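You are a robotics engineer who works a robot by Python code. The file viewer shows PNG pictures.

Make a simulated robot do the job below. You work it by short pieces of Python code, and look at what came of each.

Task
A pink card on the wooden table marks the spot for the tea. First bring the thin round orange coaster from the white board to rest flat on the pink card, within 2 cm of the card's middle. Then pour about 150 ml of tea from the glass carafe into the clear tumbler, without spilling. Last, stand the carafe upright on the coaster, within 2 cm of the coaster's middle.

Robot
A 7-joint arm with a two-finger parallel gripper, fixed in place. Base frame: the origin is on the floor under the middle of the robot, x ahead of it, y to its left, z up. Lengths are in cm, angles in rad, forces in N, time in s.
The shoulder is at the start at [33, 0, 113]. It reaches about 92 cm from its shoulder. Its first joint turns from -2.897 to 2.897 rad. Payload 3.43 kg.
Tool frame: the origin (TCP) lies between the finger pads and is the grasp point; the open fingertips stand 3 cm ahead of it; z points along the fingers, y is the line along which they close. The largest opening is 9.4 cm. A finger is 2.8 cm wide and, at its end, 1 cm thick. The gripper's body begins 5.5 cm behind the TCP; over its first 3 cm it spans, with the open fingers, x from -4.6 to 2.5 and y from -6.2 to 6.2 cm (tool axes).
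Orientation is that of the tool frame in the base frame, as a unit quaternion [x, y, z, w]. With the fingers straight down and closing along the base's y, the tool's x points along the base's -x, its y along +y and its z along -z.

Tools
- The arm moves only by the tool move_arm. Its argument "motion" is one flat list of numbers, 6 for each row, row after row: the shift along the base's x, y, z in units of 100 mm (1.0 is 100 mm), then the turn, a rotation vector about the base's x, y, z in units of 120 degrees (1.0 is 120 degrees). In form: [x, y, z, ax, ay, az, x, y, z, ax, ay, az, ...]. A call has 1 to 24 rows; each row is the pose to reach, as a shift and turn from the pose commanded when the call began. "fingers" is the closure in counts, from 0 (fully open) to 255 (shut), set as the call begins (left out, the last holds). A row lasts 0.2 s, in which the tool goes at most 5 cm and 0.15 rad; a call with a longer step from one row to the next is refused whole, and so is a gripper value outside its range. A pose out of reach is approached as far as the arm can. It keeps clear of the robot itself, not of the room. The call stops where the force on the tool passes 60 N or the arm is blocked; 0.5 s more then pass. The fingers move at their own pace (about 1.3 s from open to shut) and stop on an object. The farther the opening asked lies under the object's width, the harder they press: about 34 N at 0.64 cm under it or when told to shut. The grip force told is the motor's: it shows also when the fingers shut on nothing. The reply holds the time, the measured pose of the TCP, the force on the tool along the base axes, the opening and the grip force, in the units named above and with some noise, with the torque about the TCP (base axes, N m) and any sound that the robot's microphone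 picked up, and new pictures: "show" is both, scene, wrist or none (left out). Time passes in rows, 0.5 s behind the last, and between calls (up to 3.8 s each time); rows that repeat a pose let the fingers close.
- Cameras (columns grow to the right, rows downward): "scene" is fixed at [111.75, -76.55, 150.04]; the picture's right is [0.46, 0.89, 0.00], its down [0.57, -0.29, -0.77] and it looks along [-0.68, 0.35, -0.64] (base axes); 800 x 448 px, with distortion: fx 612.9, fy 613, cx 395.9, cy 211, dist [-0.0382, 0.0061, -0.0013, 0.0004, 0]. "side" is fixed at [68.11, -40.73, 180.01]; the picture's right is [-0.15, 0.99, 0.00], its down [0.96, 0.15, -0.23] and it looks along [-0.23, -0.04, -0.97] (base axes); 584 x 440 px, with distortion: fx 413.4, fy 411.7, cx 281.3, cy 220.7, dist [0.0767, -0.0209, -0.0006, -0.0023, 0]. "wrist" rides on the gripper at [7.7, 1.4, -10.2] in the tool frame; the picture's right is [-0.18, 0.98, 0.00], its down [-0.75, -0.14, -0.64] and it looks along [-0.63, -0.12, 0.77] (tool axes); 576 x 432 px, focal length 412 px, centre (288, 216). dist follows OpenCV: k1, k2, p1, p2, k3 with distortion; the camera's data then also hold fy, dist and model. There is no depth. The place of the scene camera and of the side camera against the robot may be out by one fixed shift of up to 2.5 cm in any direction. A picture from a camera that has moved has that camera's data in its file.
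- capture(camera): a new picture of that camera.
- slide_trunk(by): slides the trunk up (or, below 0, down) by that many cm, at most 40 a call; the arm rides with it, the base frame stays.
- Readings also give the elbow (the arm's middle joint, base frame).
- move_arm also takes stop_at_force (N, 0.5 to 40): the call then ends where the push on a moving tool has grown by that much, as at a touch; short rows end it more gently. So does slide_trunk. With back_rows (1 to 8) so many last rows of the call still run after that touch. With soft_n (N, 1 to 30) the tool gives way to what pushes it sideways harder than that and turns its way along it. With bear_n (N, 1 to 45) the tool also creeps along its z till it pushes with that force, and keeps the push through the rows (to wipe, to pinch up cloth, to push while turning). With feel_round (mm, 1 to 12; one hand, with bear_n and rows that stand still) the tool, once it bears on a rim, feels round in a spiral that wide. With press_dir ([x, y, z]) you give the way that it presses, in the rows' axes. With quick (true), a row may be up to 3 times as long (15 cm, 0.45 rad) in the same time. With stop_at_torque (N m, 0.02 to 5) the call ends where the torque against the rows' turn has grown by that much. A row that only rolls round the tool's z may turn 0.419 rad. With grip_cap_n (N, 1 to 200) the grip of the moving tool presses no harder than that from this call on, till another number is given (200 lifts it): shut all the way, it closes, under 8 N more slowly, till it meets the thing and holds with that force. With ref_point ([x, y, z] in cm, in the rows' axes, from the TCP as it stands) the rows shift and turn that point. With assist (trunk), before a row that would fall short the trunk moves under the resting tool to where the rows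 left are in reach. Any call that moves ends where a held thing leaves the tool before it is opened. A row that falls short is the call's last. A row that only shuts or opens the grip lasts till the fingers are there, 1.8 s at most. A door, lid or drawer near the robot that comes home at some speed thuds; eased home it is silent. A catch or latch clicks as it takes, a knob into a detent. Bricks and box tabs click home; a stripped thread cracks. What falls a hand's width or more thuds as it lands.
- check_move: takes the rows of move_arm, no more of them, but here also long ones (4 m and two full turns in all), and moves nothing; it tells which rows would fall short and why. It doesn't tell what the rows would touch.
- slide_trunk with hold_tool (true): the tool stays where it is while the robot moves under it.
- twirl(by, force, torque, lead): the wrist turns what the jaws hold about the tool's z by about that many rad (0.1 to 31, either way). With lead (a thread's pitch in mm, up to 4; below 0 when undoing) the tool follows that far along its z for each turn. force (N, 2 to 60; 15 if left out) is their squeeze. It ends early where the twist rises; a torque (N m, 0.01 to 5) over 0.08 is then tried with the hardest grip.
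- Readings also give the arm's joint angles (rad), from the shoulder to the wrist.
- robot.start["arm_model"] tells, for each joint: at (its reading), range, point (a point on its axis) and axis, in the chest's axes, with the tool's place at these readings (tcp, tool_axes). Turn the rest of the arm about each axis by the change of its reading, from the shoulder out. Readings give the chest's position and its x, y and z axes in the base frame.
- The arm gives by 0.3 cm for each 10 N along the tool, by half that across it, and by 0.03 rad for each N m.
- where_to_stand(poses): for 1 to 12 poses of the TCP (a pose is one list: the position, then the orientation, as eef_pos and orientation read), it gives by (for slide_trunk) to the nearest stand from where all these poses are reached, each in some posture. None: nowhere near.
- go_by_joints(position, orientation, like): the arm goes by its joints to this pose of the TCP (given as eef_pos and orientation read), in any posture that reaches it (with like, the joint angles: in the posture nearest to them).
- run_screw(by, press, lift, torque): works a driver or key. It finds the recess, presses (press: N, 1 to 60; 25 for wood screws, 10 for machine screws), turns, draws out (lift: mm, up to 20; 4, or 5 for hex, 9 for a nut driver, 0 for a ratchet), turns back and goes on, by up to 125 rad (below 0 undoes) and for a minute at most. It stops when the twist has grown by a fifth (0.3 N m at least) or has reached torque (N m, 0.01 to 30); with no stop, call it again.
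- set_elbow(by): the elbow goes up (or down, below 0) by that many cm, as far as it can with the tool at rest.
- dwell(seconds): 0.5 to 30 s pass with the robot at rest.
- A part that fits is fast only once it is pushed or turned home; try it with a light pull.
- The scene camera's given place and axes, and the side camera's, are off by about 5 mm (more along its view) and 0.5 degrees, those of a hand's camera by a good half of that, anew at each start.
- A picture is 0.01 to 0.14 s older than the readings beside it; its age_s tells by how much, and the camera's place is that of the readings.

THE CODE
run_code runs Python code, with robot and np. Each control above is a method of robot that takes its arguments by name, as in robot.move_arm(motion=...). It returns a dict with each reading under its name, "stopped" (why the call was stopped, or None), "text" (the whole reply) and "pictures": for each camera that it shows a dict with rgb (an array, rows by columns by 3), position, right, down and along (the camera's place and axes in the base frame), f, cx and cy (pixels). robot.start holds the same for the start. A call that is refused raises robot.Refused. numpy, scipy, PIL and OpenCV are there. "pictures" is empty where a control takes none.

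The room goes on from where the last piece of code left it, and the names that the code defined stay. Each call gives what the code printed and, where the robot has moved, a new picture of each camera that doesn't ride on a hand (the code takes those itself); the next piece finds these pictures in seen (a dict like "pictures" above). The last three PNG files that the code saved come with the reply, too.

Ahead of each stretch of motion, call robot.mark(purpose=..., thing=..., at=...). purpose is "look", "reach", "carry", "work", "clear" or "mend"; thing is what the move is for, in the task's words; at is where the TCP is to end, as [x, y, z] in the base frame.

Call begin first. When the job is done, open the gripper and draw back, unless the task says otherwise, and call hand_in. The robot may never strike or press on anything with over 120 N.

Request:
begin()

```text
The code runs in /workdir/runs/start0.
time_s: 0.0
eef_pos: [65.01, -9.4, 115.24]
orientation: [0.001, 1.0, 0.0, 0.0]
contact_force: [0.1, 0.4, 0.0]
wrist_torque: [-0.02, 0.01, -0.06]
opening: 9.39
finger_force: 0.0
joint angles: [-0.665, 1.723, 1.014, 1.962, -1.955, -2.011, -1.426]
elbow: [63.45, 19.92, 120.54]
trunk travel left (down, up): [-32.5, 28.5]
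chest position: [32.97, -0.07, 112.93]
chest axes: [[1.0, -0.0004, -0.0002], [0.0004, 1.0, 0.0], [0.0002, 0.0, 1.0]]
at 0 s; pictures: scene, side
```

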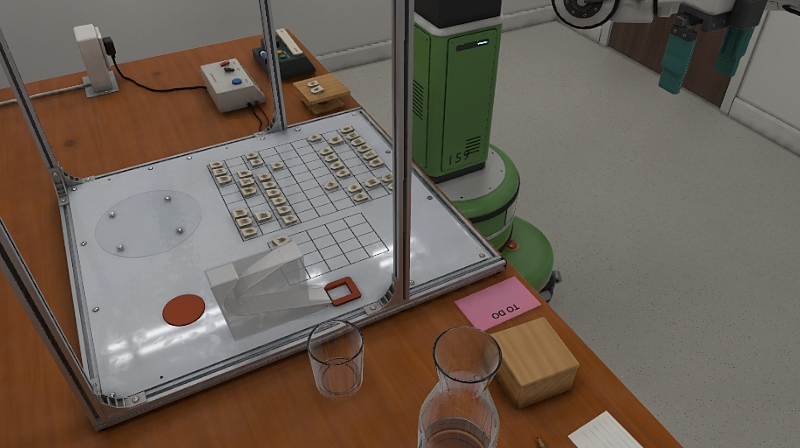

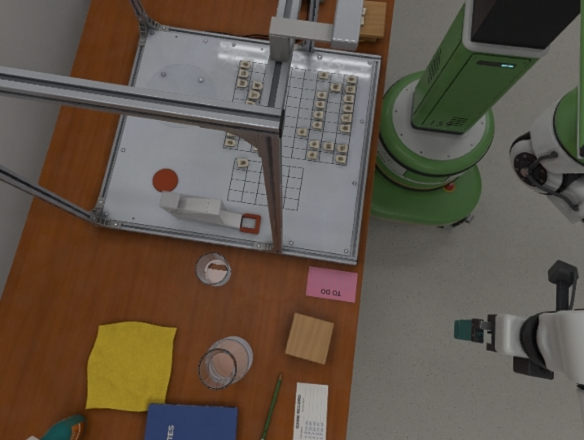

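```python
import numpy as np, cv2, json
from PIL import Image
s=robot.start
print(s.keys())
for k,v in s.items():
    if k!='pictures': print(k,':',v)
for k,p in s['pictures'].items():
    print(k,{a:(b if a!='rgb' else b.shape) for a,b in p.items()})
def save(rgb,name,scale=2,crop=None):
    im=Image.fromarray(np.asarray(rgb).astype(np.uint8))
    if crop: im=im.crop(crop)
    im=im.resize((int(im.width*scale),int(im.height*scale)),Image.BICUBIC)
    im.save(name)
w=robot.capture(camera='wrist')
print(w.keys()); print(w['text'])
print({a:(b if a!='rgb' else b.shape) for a,b in w['pictures']['wrist'].items()})
save(s['pictures']['scene']['rgb'],'scene.png',2)
save(s['pictures']['side']['rgb'],'side.png',2.5)
save(w['pictures']['wrist']['rgb'],'wrist.png',2)
```

```text
dict_keys(['stopped', 'text', 'time_s', 'eef_pos', 'orientation', 'contact_force', 'wrist_torque', 'opening', 'finger_force', 'joint angles', 'elbow', 'trunk travel left (down, up)', 'chest position', 'chest axes', 'pictures', 'arm_model'])
stopped : None
text : time_s: 0.0
eef_pos: [65.01, -9.4, 115.24]
orientation: [0.001, 1.0, 0.0, 0.0]
contact_force: [0.1, 0.4, 0.0]
wrist_torque: [-0.02, 0.01, -0.06]
opening: 9.39
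finger_force: 0.0
joint angles: [-0.665, 1.723, 1.014, 1.962, -1.955, -2.011, -1.426]
elbow: [63.45, 19.92, 120.54]
trunk travel left (down, up): [-32.5, 28.5]
chest position: [32.97, -0.07, 112.93]
chest axes: [[1.0, -0.0004, -0.0002], [0.0004, 1.0, 0.0], [0.0002, 0.0, 1.0]]
time_s : 0.0
eef_pos : [65.01, -9.4, 115.24]
orientation : [0.001, 1.0, 0.0, 0.0]
contact_force : [0.1, 0.4, 0.0]
wrist_torque : [-0.02, 0.01, -0.06]
opening : 9.39
finger_force : 0.0
joint angles : [-0.665, 1.723, 1.014, 1.962, -1.955, -2.011, -1.426]
elbow : [63.45, 19.92, 120.54]
trunk travel left (down, up) : [-32.5, 28.5]
chest position : [32.97, -0.07, 112.93]
chest axes : [[1.0, -0.0004, -0.0002], [0.0004, 1.0, 0.0], [0.0002, 0.0, 1.0]]
arm_model : {'at': [-0.66514, 1.72194, 1.01386, 1.9621, -1.95477, -2.0101, -1.42663], 'range': [[-2.86234, 2.86234], [-1.15192, 2.16421], [-2.56563, 2.56563], [0.03491, 2.56563], [-2.86234, 2.86234], [-2.00713, 2.00713], [-3.00197, 3.00197]], 'point': [[-0.02, -0.01, 10.03], [-0.02, -0.01, 0.03], [8.63, 6.79, 1.71], [30.56, 19.94, 7.58], [35.29, 11.6, 13.34], [31.79, -9.36, 22.86], [31.79, -9.36, 15.86]], 'axis': [[0.0002, 0.0, -1.0], [0.6172, -0.7868, 0.0001], [0.7778, 0.6102, 0.1508], [0.427, -0.3369, -0.8392], [0.1297, -0.8956, 0.4255], [-0.9897, -0.1432, 0.0003], [-0.0003, -0.0004, -1.0]], 'slides': [False, False, False, False, False, False, False], 'tcp': [31.79, -9.37, 2.36], 'tool_axes': [[-1.0, 0.0005, 0.0003], [0.0005, 1.0, -0.0004], [-0.0003, -0.0004, -1.0]]}
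scene {'position': array([111.75, -76.55, 150.04]), 'right': array([0.4607, 0.8876, 0.    ]), 'down': array([ 0.567 , -0.2943, -0.7693]), 'along': array([-0.6828,  0.3544, -0.6388]), 'f': 612.9, 'cx': 395.9, 'cy': 211.0, 'fy': 613.0, 'dist': array([-0.0382,  0.0061, -0.0013,  0.0004,  0.    ]), 'model': 'radial', 'age_s': 0.089, 'rgb': (448, 800, 3)}
wrist {'position': array([ 57.12,  -7.98, 125.36]), 'right': array([ 0.1852,  0.9827, -0.0011]), 'down': array([ 0.7542, -0.1414,  0.6413]), 'along': array([ 0.63  , -0.1195, -0.7673]), 'f': 411.8, 'cx': 288.0, 'cy': 216.0, 'age_s': 0.02, 'rgb': (432, 576, 3)}
side {'position': array([ 68.11, -40.73, 180.01]), 'right': array([-0.1532,  0.9882,  0.    ]), 'down': array([ 0.9617,  0.1491, -0.2301]), 'along': array([-0.2274, -0.0353, -0.9732]), 'f': 413.4, 'cx': 281.3, 'cy': 220.7, 'fy': 411.7, 'dist': array([ 0.0767, -0.0209, -0.0006, -0.0023,  0.    ]), 'model': 'radial', 'age_s': 0.078, 'rgb': (440, 584, 3)}
dict_keys(['stopped', 'text', 'taken', 'pictures'])
taken
{'position': array([ 57.12,  -7.98, 125.36]), 'right': array([ 0.1852,  0.9827, -0.0011]), 'down': array([ 0.7542, -0.1414,  0.6413]), 'along': array([ 0.63  , -0.1195, -0.7673]), 'f': 411.8, 'cx': 288.0, 'cy': 216.0, 'age_s': 0.02, 'rgb': (432, 576, 3)}
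at 0 s; pictures: scene.png, side.png, wrist.png
```

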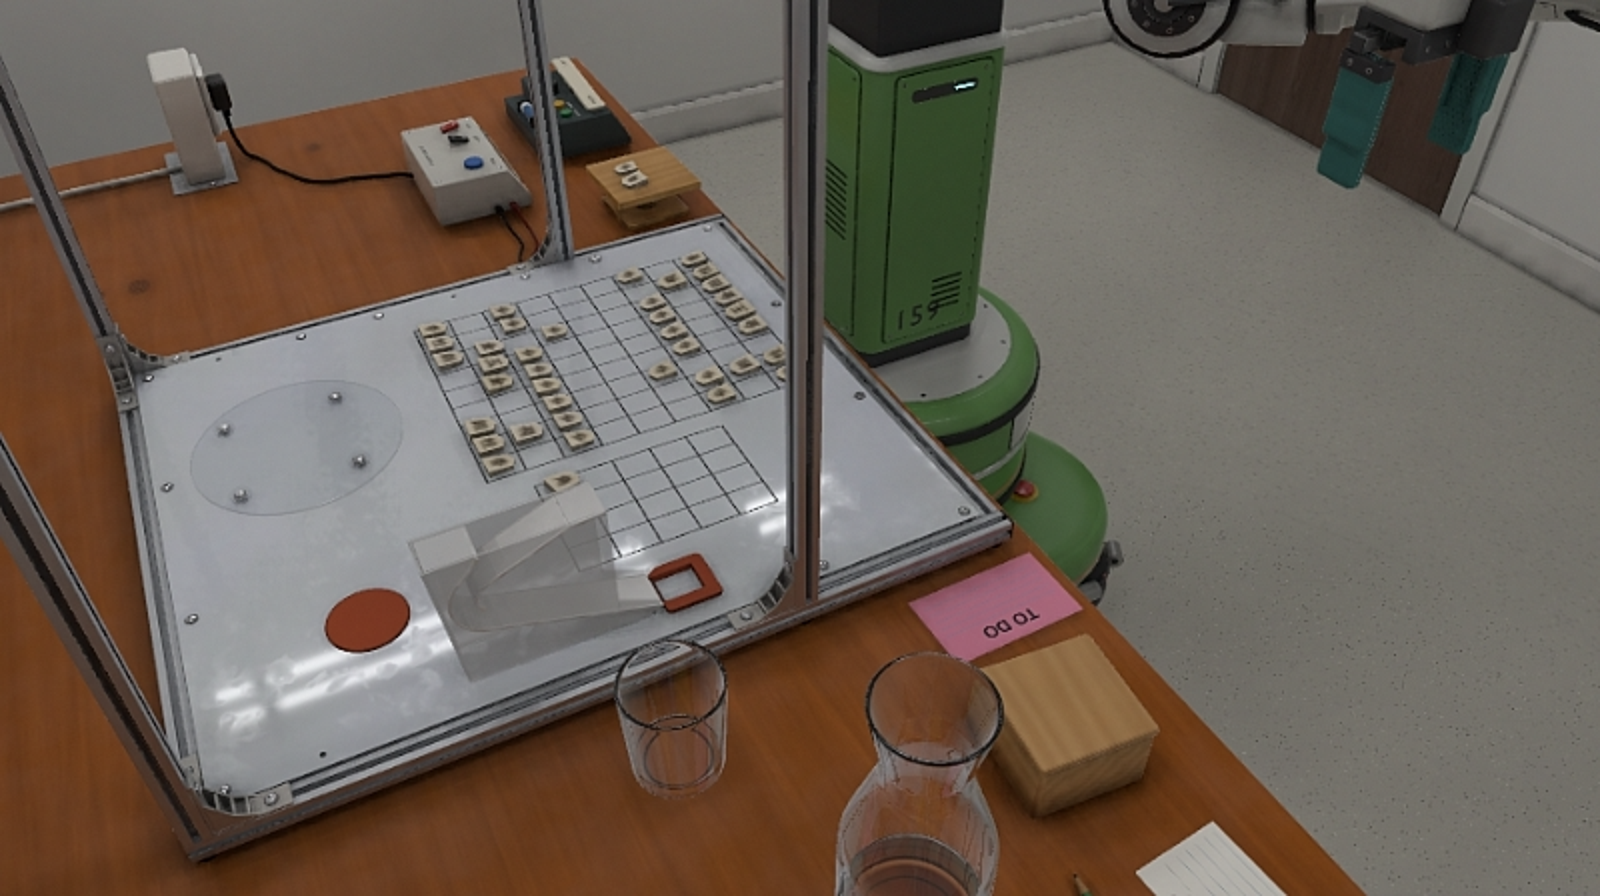

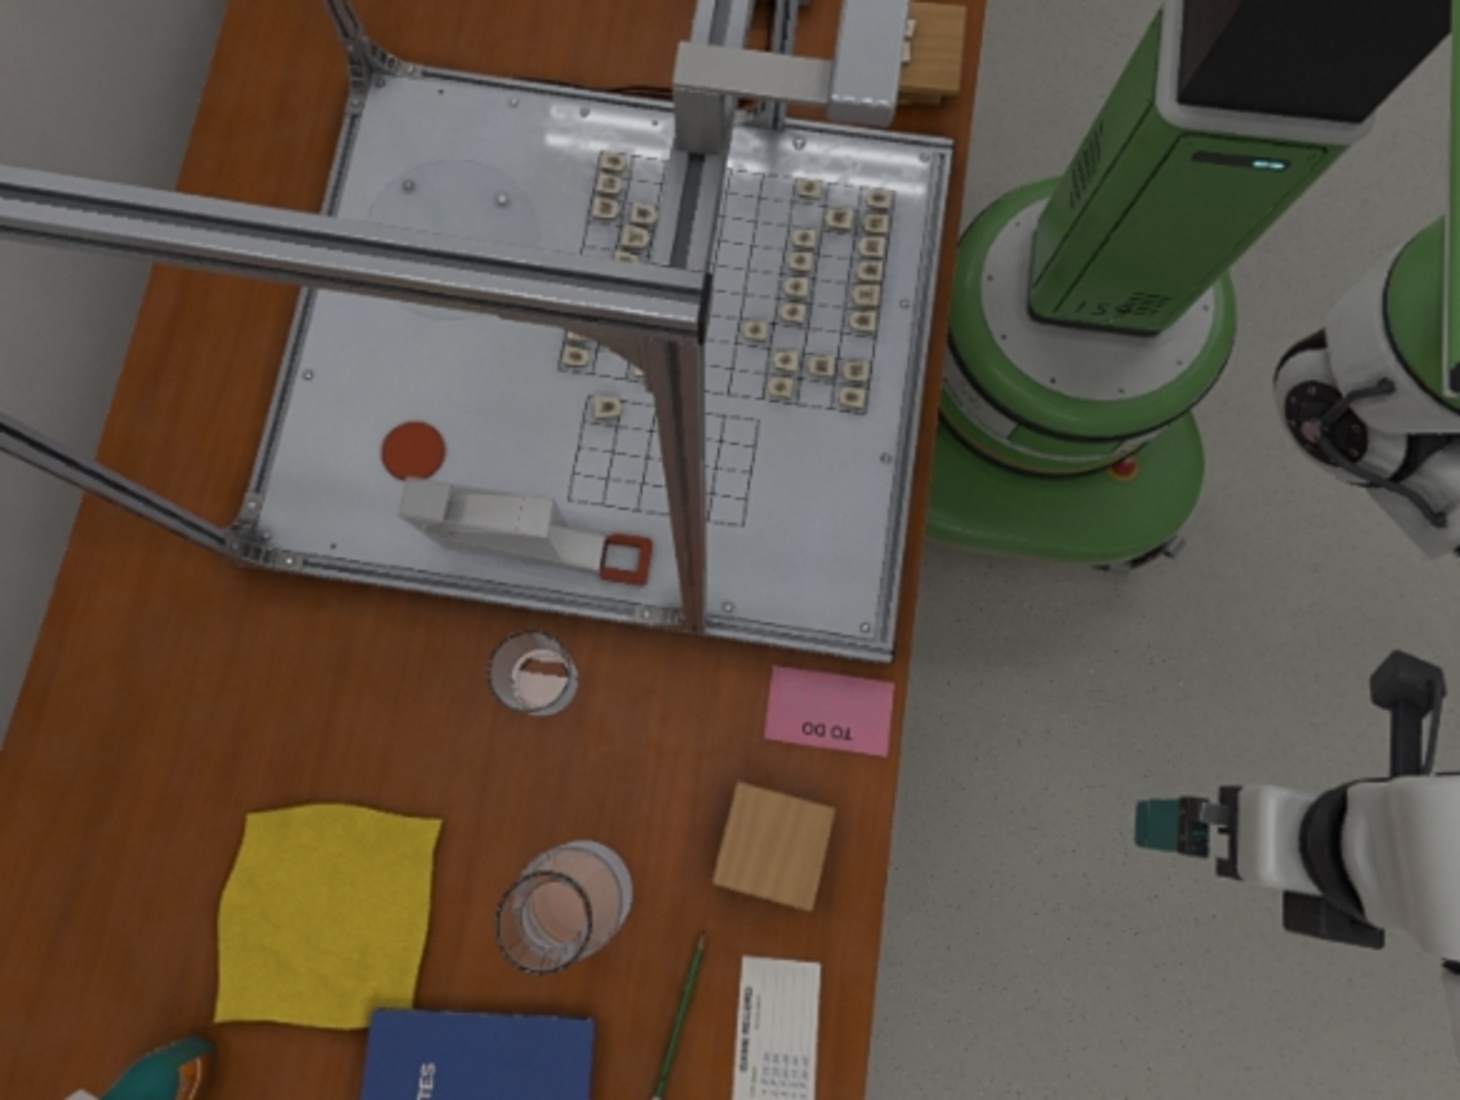

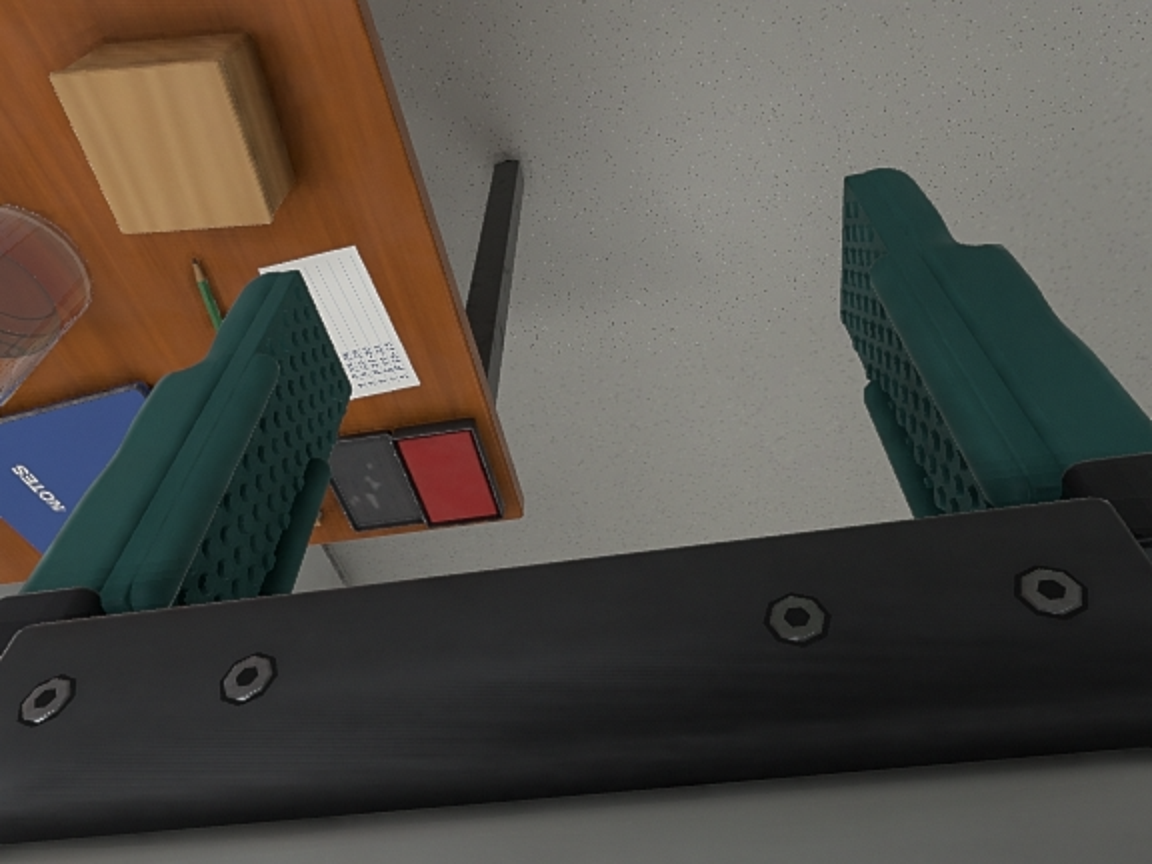

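```python
def avg(cam,n=8):
    ps=[robot.capture(camera=cam)['pictures'][cam] for _ in range(n)]
    p=dict(ps[-1]); p['rgb']=np.mean([q['rgb'].astype(float) for q in ps],0)
    for k in ['position','right','down','along']:
        p[k]=np.mean([q[k] for q in ps],0)
    return p
S0=avg('scene');D0=avg('side');W0=avg('wrist')
from PIL import ImageDraw
def zoom(p,crop,scale,name,pts=None,gain=1.0,step=10,lines=None):
    rgb=np.clip(np.asarray(p['rgb'],float)*gain,0,255).astype(np.uint8)
    im=Image.fromarray(rgb).crop(crop); im=im.resize((int(im.width*scale),int(im.height*scale)),Image.BICUBIC)
    d=ImageDraw.Draw(im)
    f=lambda u,v:((u-crop[0]+0.5)*scale,(v-crop[1]+0.5)*scale)
    for u in range((crop[0]//step+1)*step,crop[2],step):
        x,_=f(u,0); d.line([x,0,x,6],fill=(255,255,0)); d.text((x-8,8),str(u),fill=(255,255,0))
    for v in range((crop[1]//step+1)*step,crop[3],step):
        _,y=f(0,v); d.line([0,y,6,y],fill=(255,255,0)); d.text((8,y-5),str(v),fill=(255,255,0))
    if pts is not None:
        for (u,v) in pts:
            x,y=f(u,v); d.ellipse([x-1.5,y-1.5,x+1.5,y+1.5],fill=(0,255,0))
    if lines is not None:
        for L in lines:
            d.line([f(u,v) for u,v in L],fill=(0,255,255))
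    im.save(name)
zoom(S0,(400,260,660,448),5,'a.png',gain=1.3)
zoom(D0,(180,240,380,440),5,'b.png',gain=1.3)
zoom(W0,(0,0,280,280),4,'c.png',gain=1.3)
```

```text
at 0 s; pictures: a.png, b.png, c.png
```

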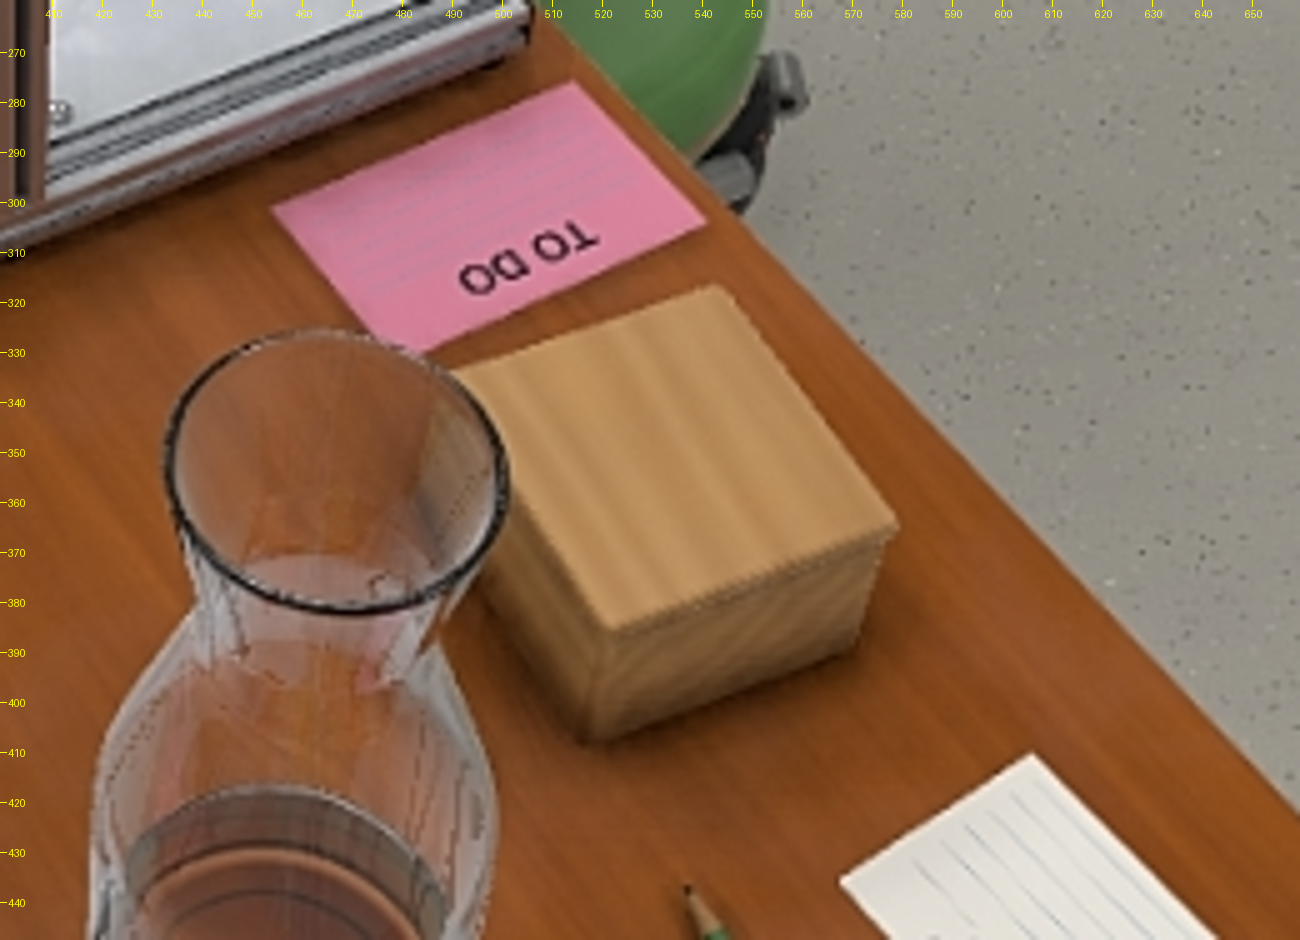

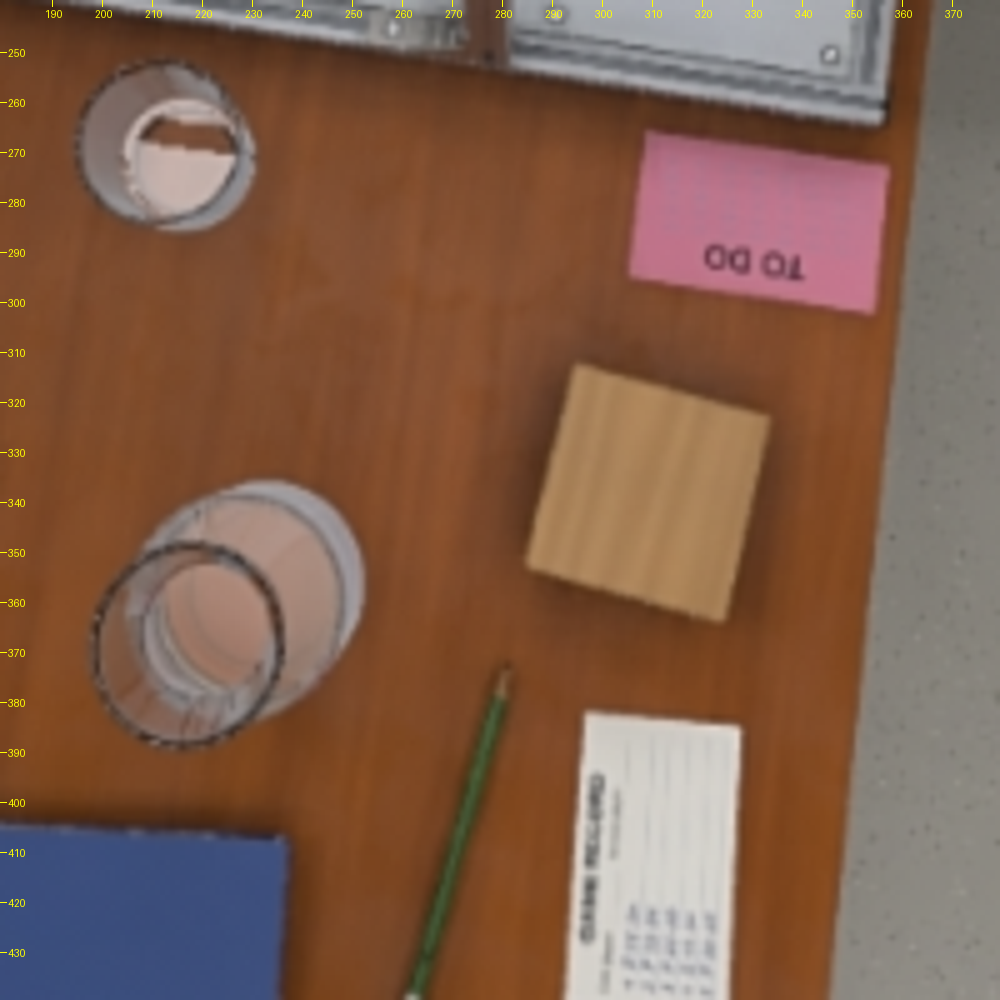

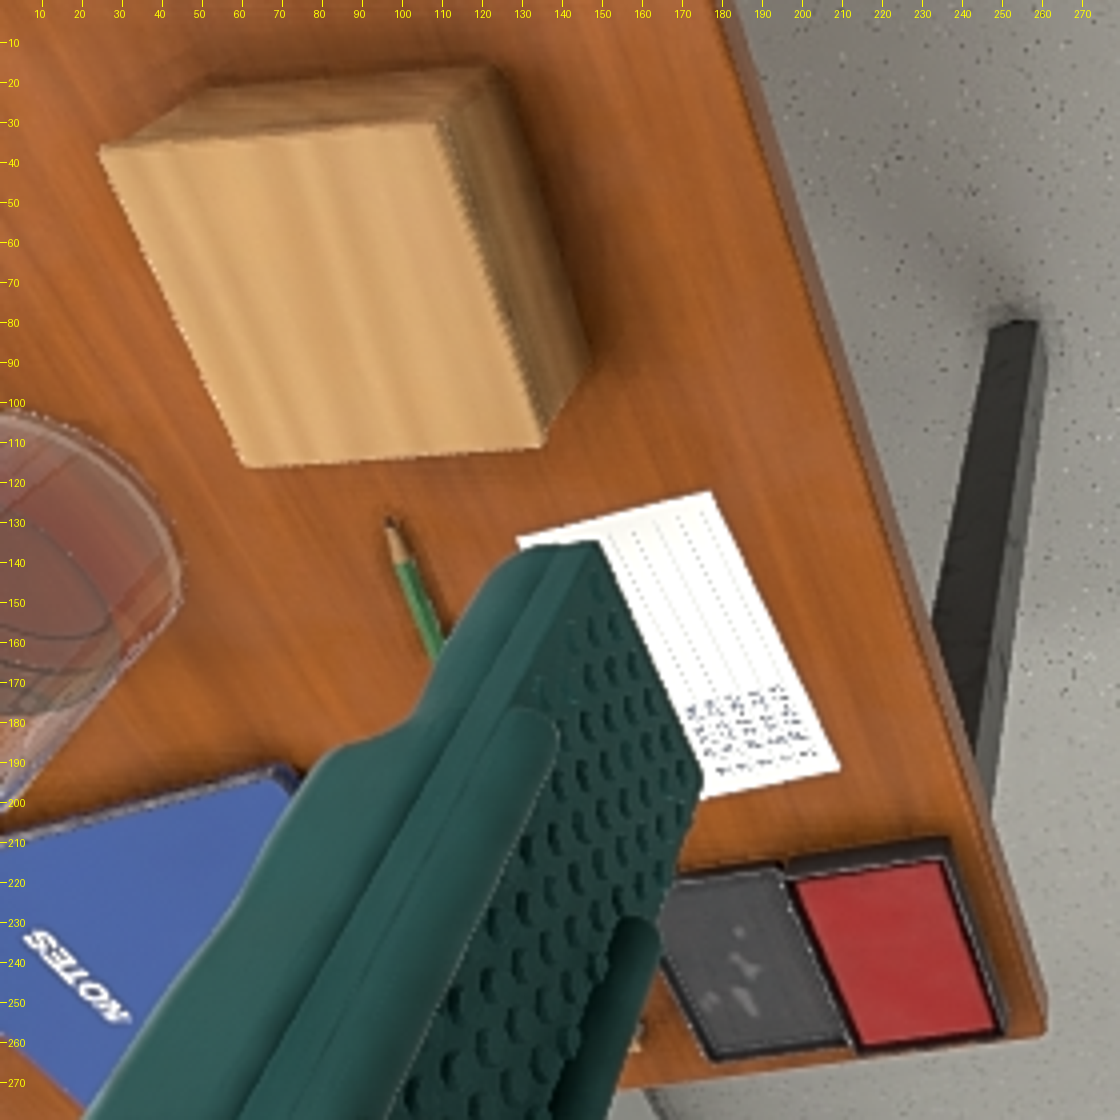

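```python
from scipy.spatial.transform import Rotation as Rot
from scipy.optimize import least_squares
def camR(p):
    R=np.array([p['right'],p['down'],p['along']],float)
    U,_,Vt=np.linalg.svd(R); return U@Vt
def K(p): return np.array([[p['f'],0,p['cx']],[0,p.get('fy',p['f']),p['cy']],[0,0,1.]])
def dist(p): return np.array(p.get('dist',np.zeros(5)),float)
def ray(p,uv):
    n=cv2.undistortPoints(np.array([[uv]],float),K(p),dist(p))[0,0]
    d=camR(p).T@np.array([n[0],n[1],1]); return np.array(p['position'],float),d/np.linalg.norm(d)
def proj(p,X):
    X=np.atleast_2d(np.asarray(X,float)); Xc=(X-p['position'])@camR(p).T
    x=Xc[:,0]/Xc[:,2]; y=Xc[:,1]/Xc[:,2]; k1,k2,p1,p2,k3=dist(p); r2=x*x+y*y
    c=1+k1*r2+k2*r2**2+k3*r2**3
    xd=x*c+2*p1*x*y+p2*(r2+2*x*x); yd=y*c+p1*(r2+2*y*y)+2*p2*x*y
    return np.c_[p['f']*xd+p['cx'],p.get('fy',p['f'])*yd+p['cy']]
def tri(obs):
    A=np.zeros((3,3));b=np.zeros(3);rs=[]
    for p,uv in obs:
        o,d=ray(p,uv);M=np.eye(3)-np.outer(d,d);A+=M;b+=M@o;rs.append((o,M))
    X=np.linalg.solve(A,b); return X,[round(float(np.linalg.norm(M@(X-o))),2) for o,M in rs]
def onz(p,uv,z):
    o,d=ray(p,uv); return o+d*(z-o[2])/d[2]
np.set_printoptions(precision=2,suppress=True,linewidth=160)
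P={ # scene, side, wrist
'card1':((453.6,301.0),(308.8,265.4),None),
'card2':((514.2,275.5),(357.3,272.6),None),
'card3':((540.8,303.8),(354.3,302.4),None),
'blkA':((543.0,316.3),(333.5,322.8),(108.7,30.0)),
'blkB':((579.3,364.0),(324.3,364.0),(135.0,111.0)),
'blkC':((521.5,386.0),(284.3,352.8),(60.8,116.2)),
'blkD':(None,(294.5,311.8),(24.2,36.0)),
'pap1':((567.2,435.8),(296.4,381.7),(128.2,133.8)),
'pap2':((605.8,410.0),(327.6,384.6),(177.0,122.2)),
'pen':((536.6,436.3),(280.8,372.0),(96.8,128.2)),
}
for k,(a,b,c) in P.items():
    o=[]
    if a and b: print(k,'S+D',*tri([(S0,a),(D0,b)]))
    if a and b and c:
        X,_=tri([(S0,a),(D0,b)]); print('    wrist pred',proj(W0,X),'obs',c)
zoom(S0,(0,130,420,448),3.4,'a.png',gain=1.2,step=20)
zoom(D0,(70,120,380,300),4.5,'b.png',gain=1.3)
zoom(D0,(0,0,400,160),3.6,'c.png',gain=1.3,step=20)
```

```text
card1 S+D [ 53.75 -35.55  71.73] [0.15, 0.15]
card2 S+D [ 53.65 -22.85  71.8 ] [0.12, 0.12]
card3 S+D [ 61.33 -22.84  71.93] [0.07, 0.07]
blkA S+D [ 67.26 -28.15  77.74] [0.11, 0.11]
    wrist pred [[125.48  34.  ]] obs (108.7, 30.0)
blkB S+D [ 76.81 -29.14  77.83] [0.14, 0.14]
    wrist pred [[151.06 114.78]] obs (135.0, 111.0)
blkC S+D [ 75.87 -38.65  77.75] [0.22, 0.22]
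    wrist pred [[ 77.21 120.57]] obs (60.8, 116.2)
pap1 S+D [ 82.47 -34.61  71.57] [0.21, 0.21]
    wrist pred [[142.06 136.92]] obs (128.2, 133.8)
pap2 S+D [ 81.92 -27.03  71.64] [0.18, 0.18]
    wrist pred [[190.01 125.09]] obs (177.0, 122.2)
pen S+D [ 80.79 -38.74  72.19] [0.19, 0.19]
    wrist pred [[109.17 133.5 ]] obs (96.8, 128.2)
at 0 s; pictures: a.png, b.png, c.png
```

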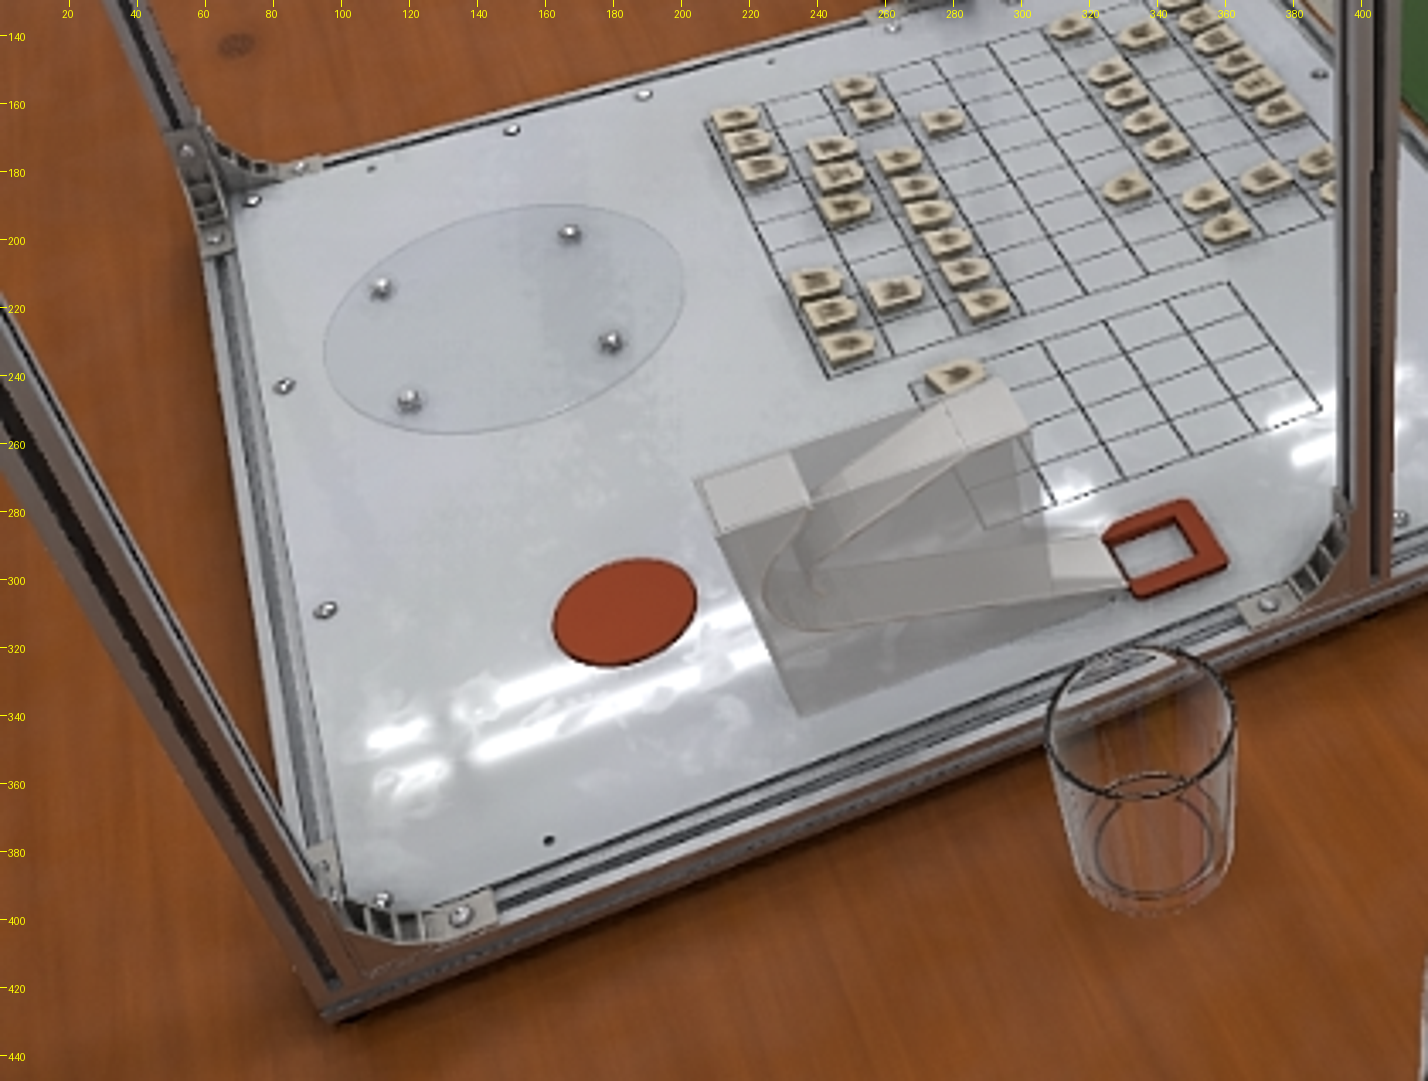

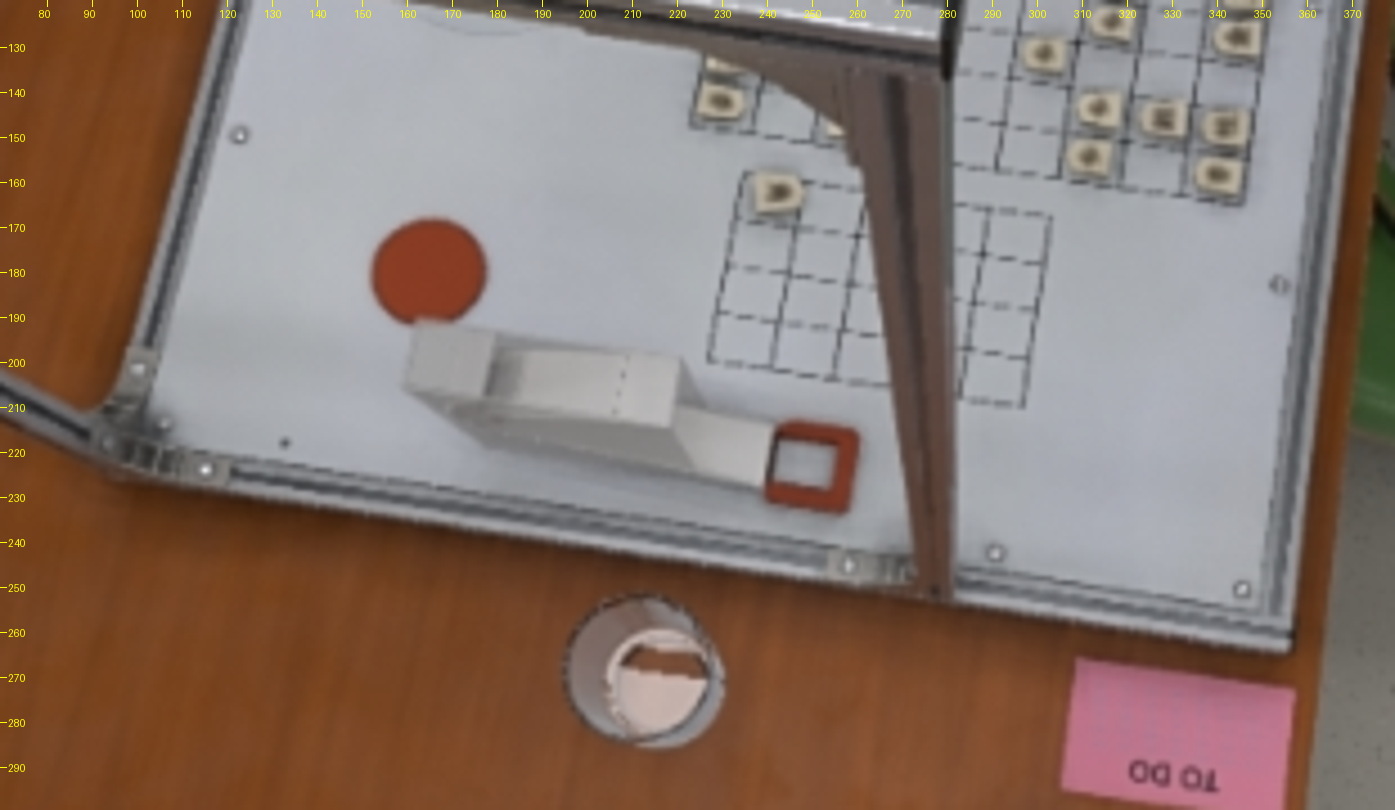

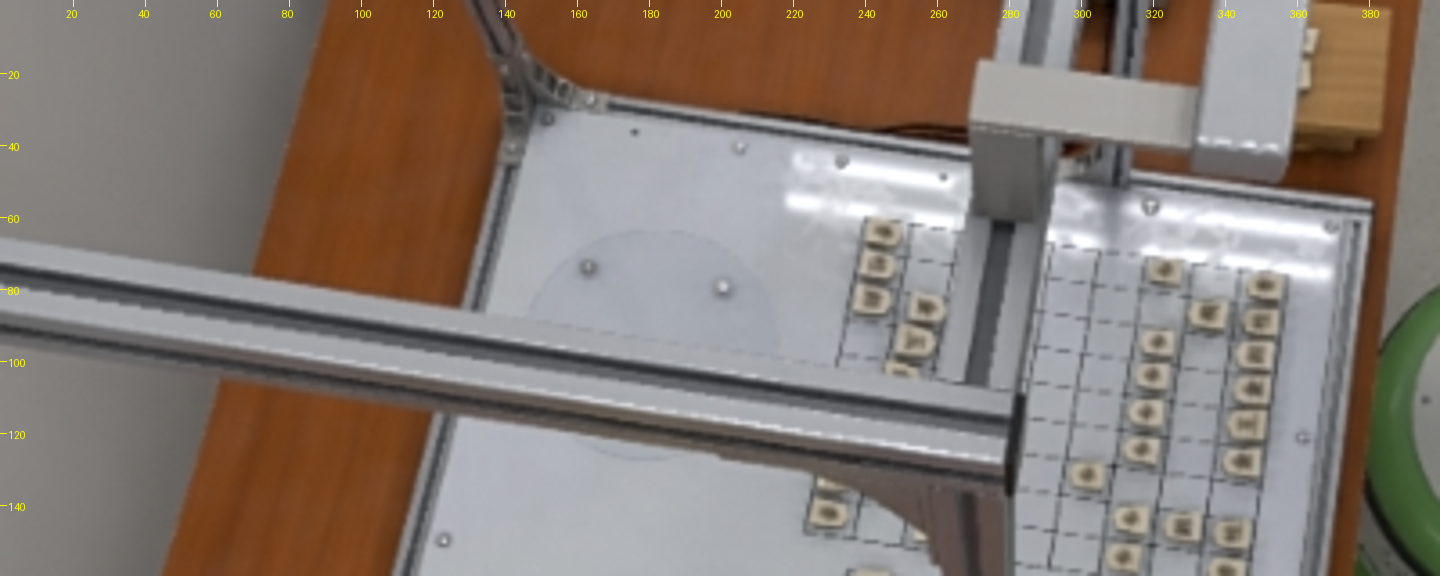

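```python
def tool2base(r,pts):
    R=Rot.from_quat(r['orientation']).as_matrix(); return np.asarray(pts)@R.T+np.array(r['eef_pos'])
tips=[[x,y,3] for x in(-1.4,1.4) for y in(-5.7,-4.7,4.7,5.7)]
T=tool2base(s,tips)
print(T); print(proj(S0,T)); print(proj(D0,T)); print(proj(W0,T))
zoom(S0,(630,0,800,120),8,'a.png',pts=proj(S0,T),gain=1.5)
zoom(D0,(430,250,584,400),7,'b.png',pts=proj(D0,T),gain=1.5)
zoom(W0,(0,60,576,330),2.5,'c.png',pts=proj(W0,T),gain=1.5,step=20)
```

```text
[[ 66.4  -15.1  112.24]
 [ 66.4  -14.1  112.24]
 [ 66.42  -4.7  112.24]
 [ 66.42  -3.7  112.24]
 [ 63.6  -15.1  112.24]
 [ 63.6  -14.1  112.24]
 [ 63.62  -4.7  112.24]
 [ 63.62  -3.7  112.24]]
[[662.11  94.37]
 [667.81  92.62]
 [718.64  77.04]
 [723.78  75.46]
 [645.88  84.86]
 [651.52  83.2 ]
 [701.95  68.36]
 [707.05  66.86]]
[[445.03 334.03]
 [451.58 335.14]
 [514.25 345.91]
 [521.03 347.08]
 [446.02 315.81]
 [452.5  316.89]
 [514.5  327.29]
 [521.22 328.42]]
[[158.61 205.97]
 [182.01 202.43]
 [419.39 166.6 ]
 [446.66 162.49]
 [129.31 146.79]
 [155.25 142.37]
 [420.89  97.09]
 [451.7   91.84]]
at 0 s; pictures: a.png, b.png, c.png
```

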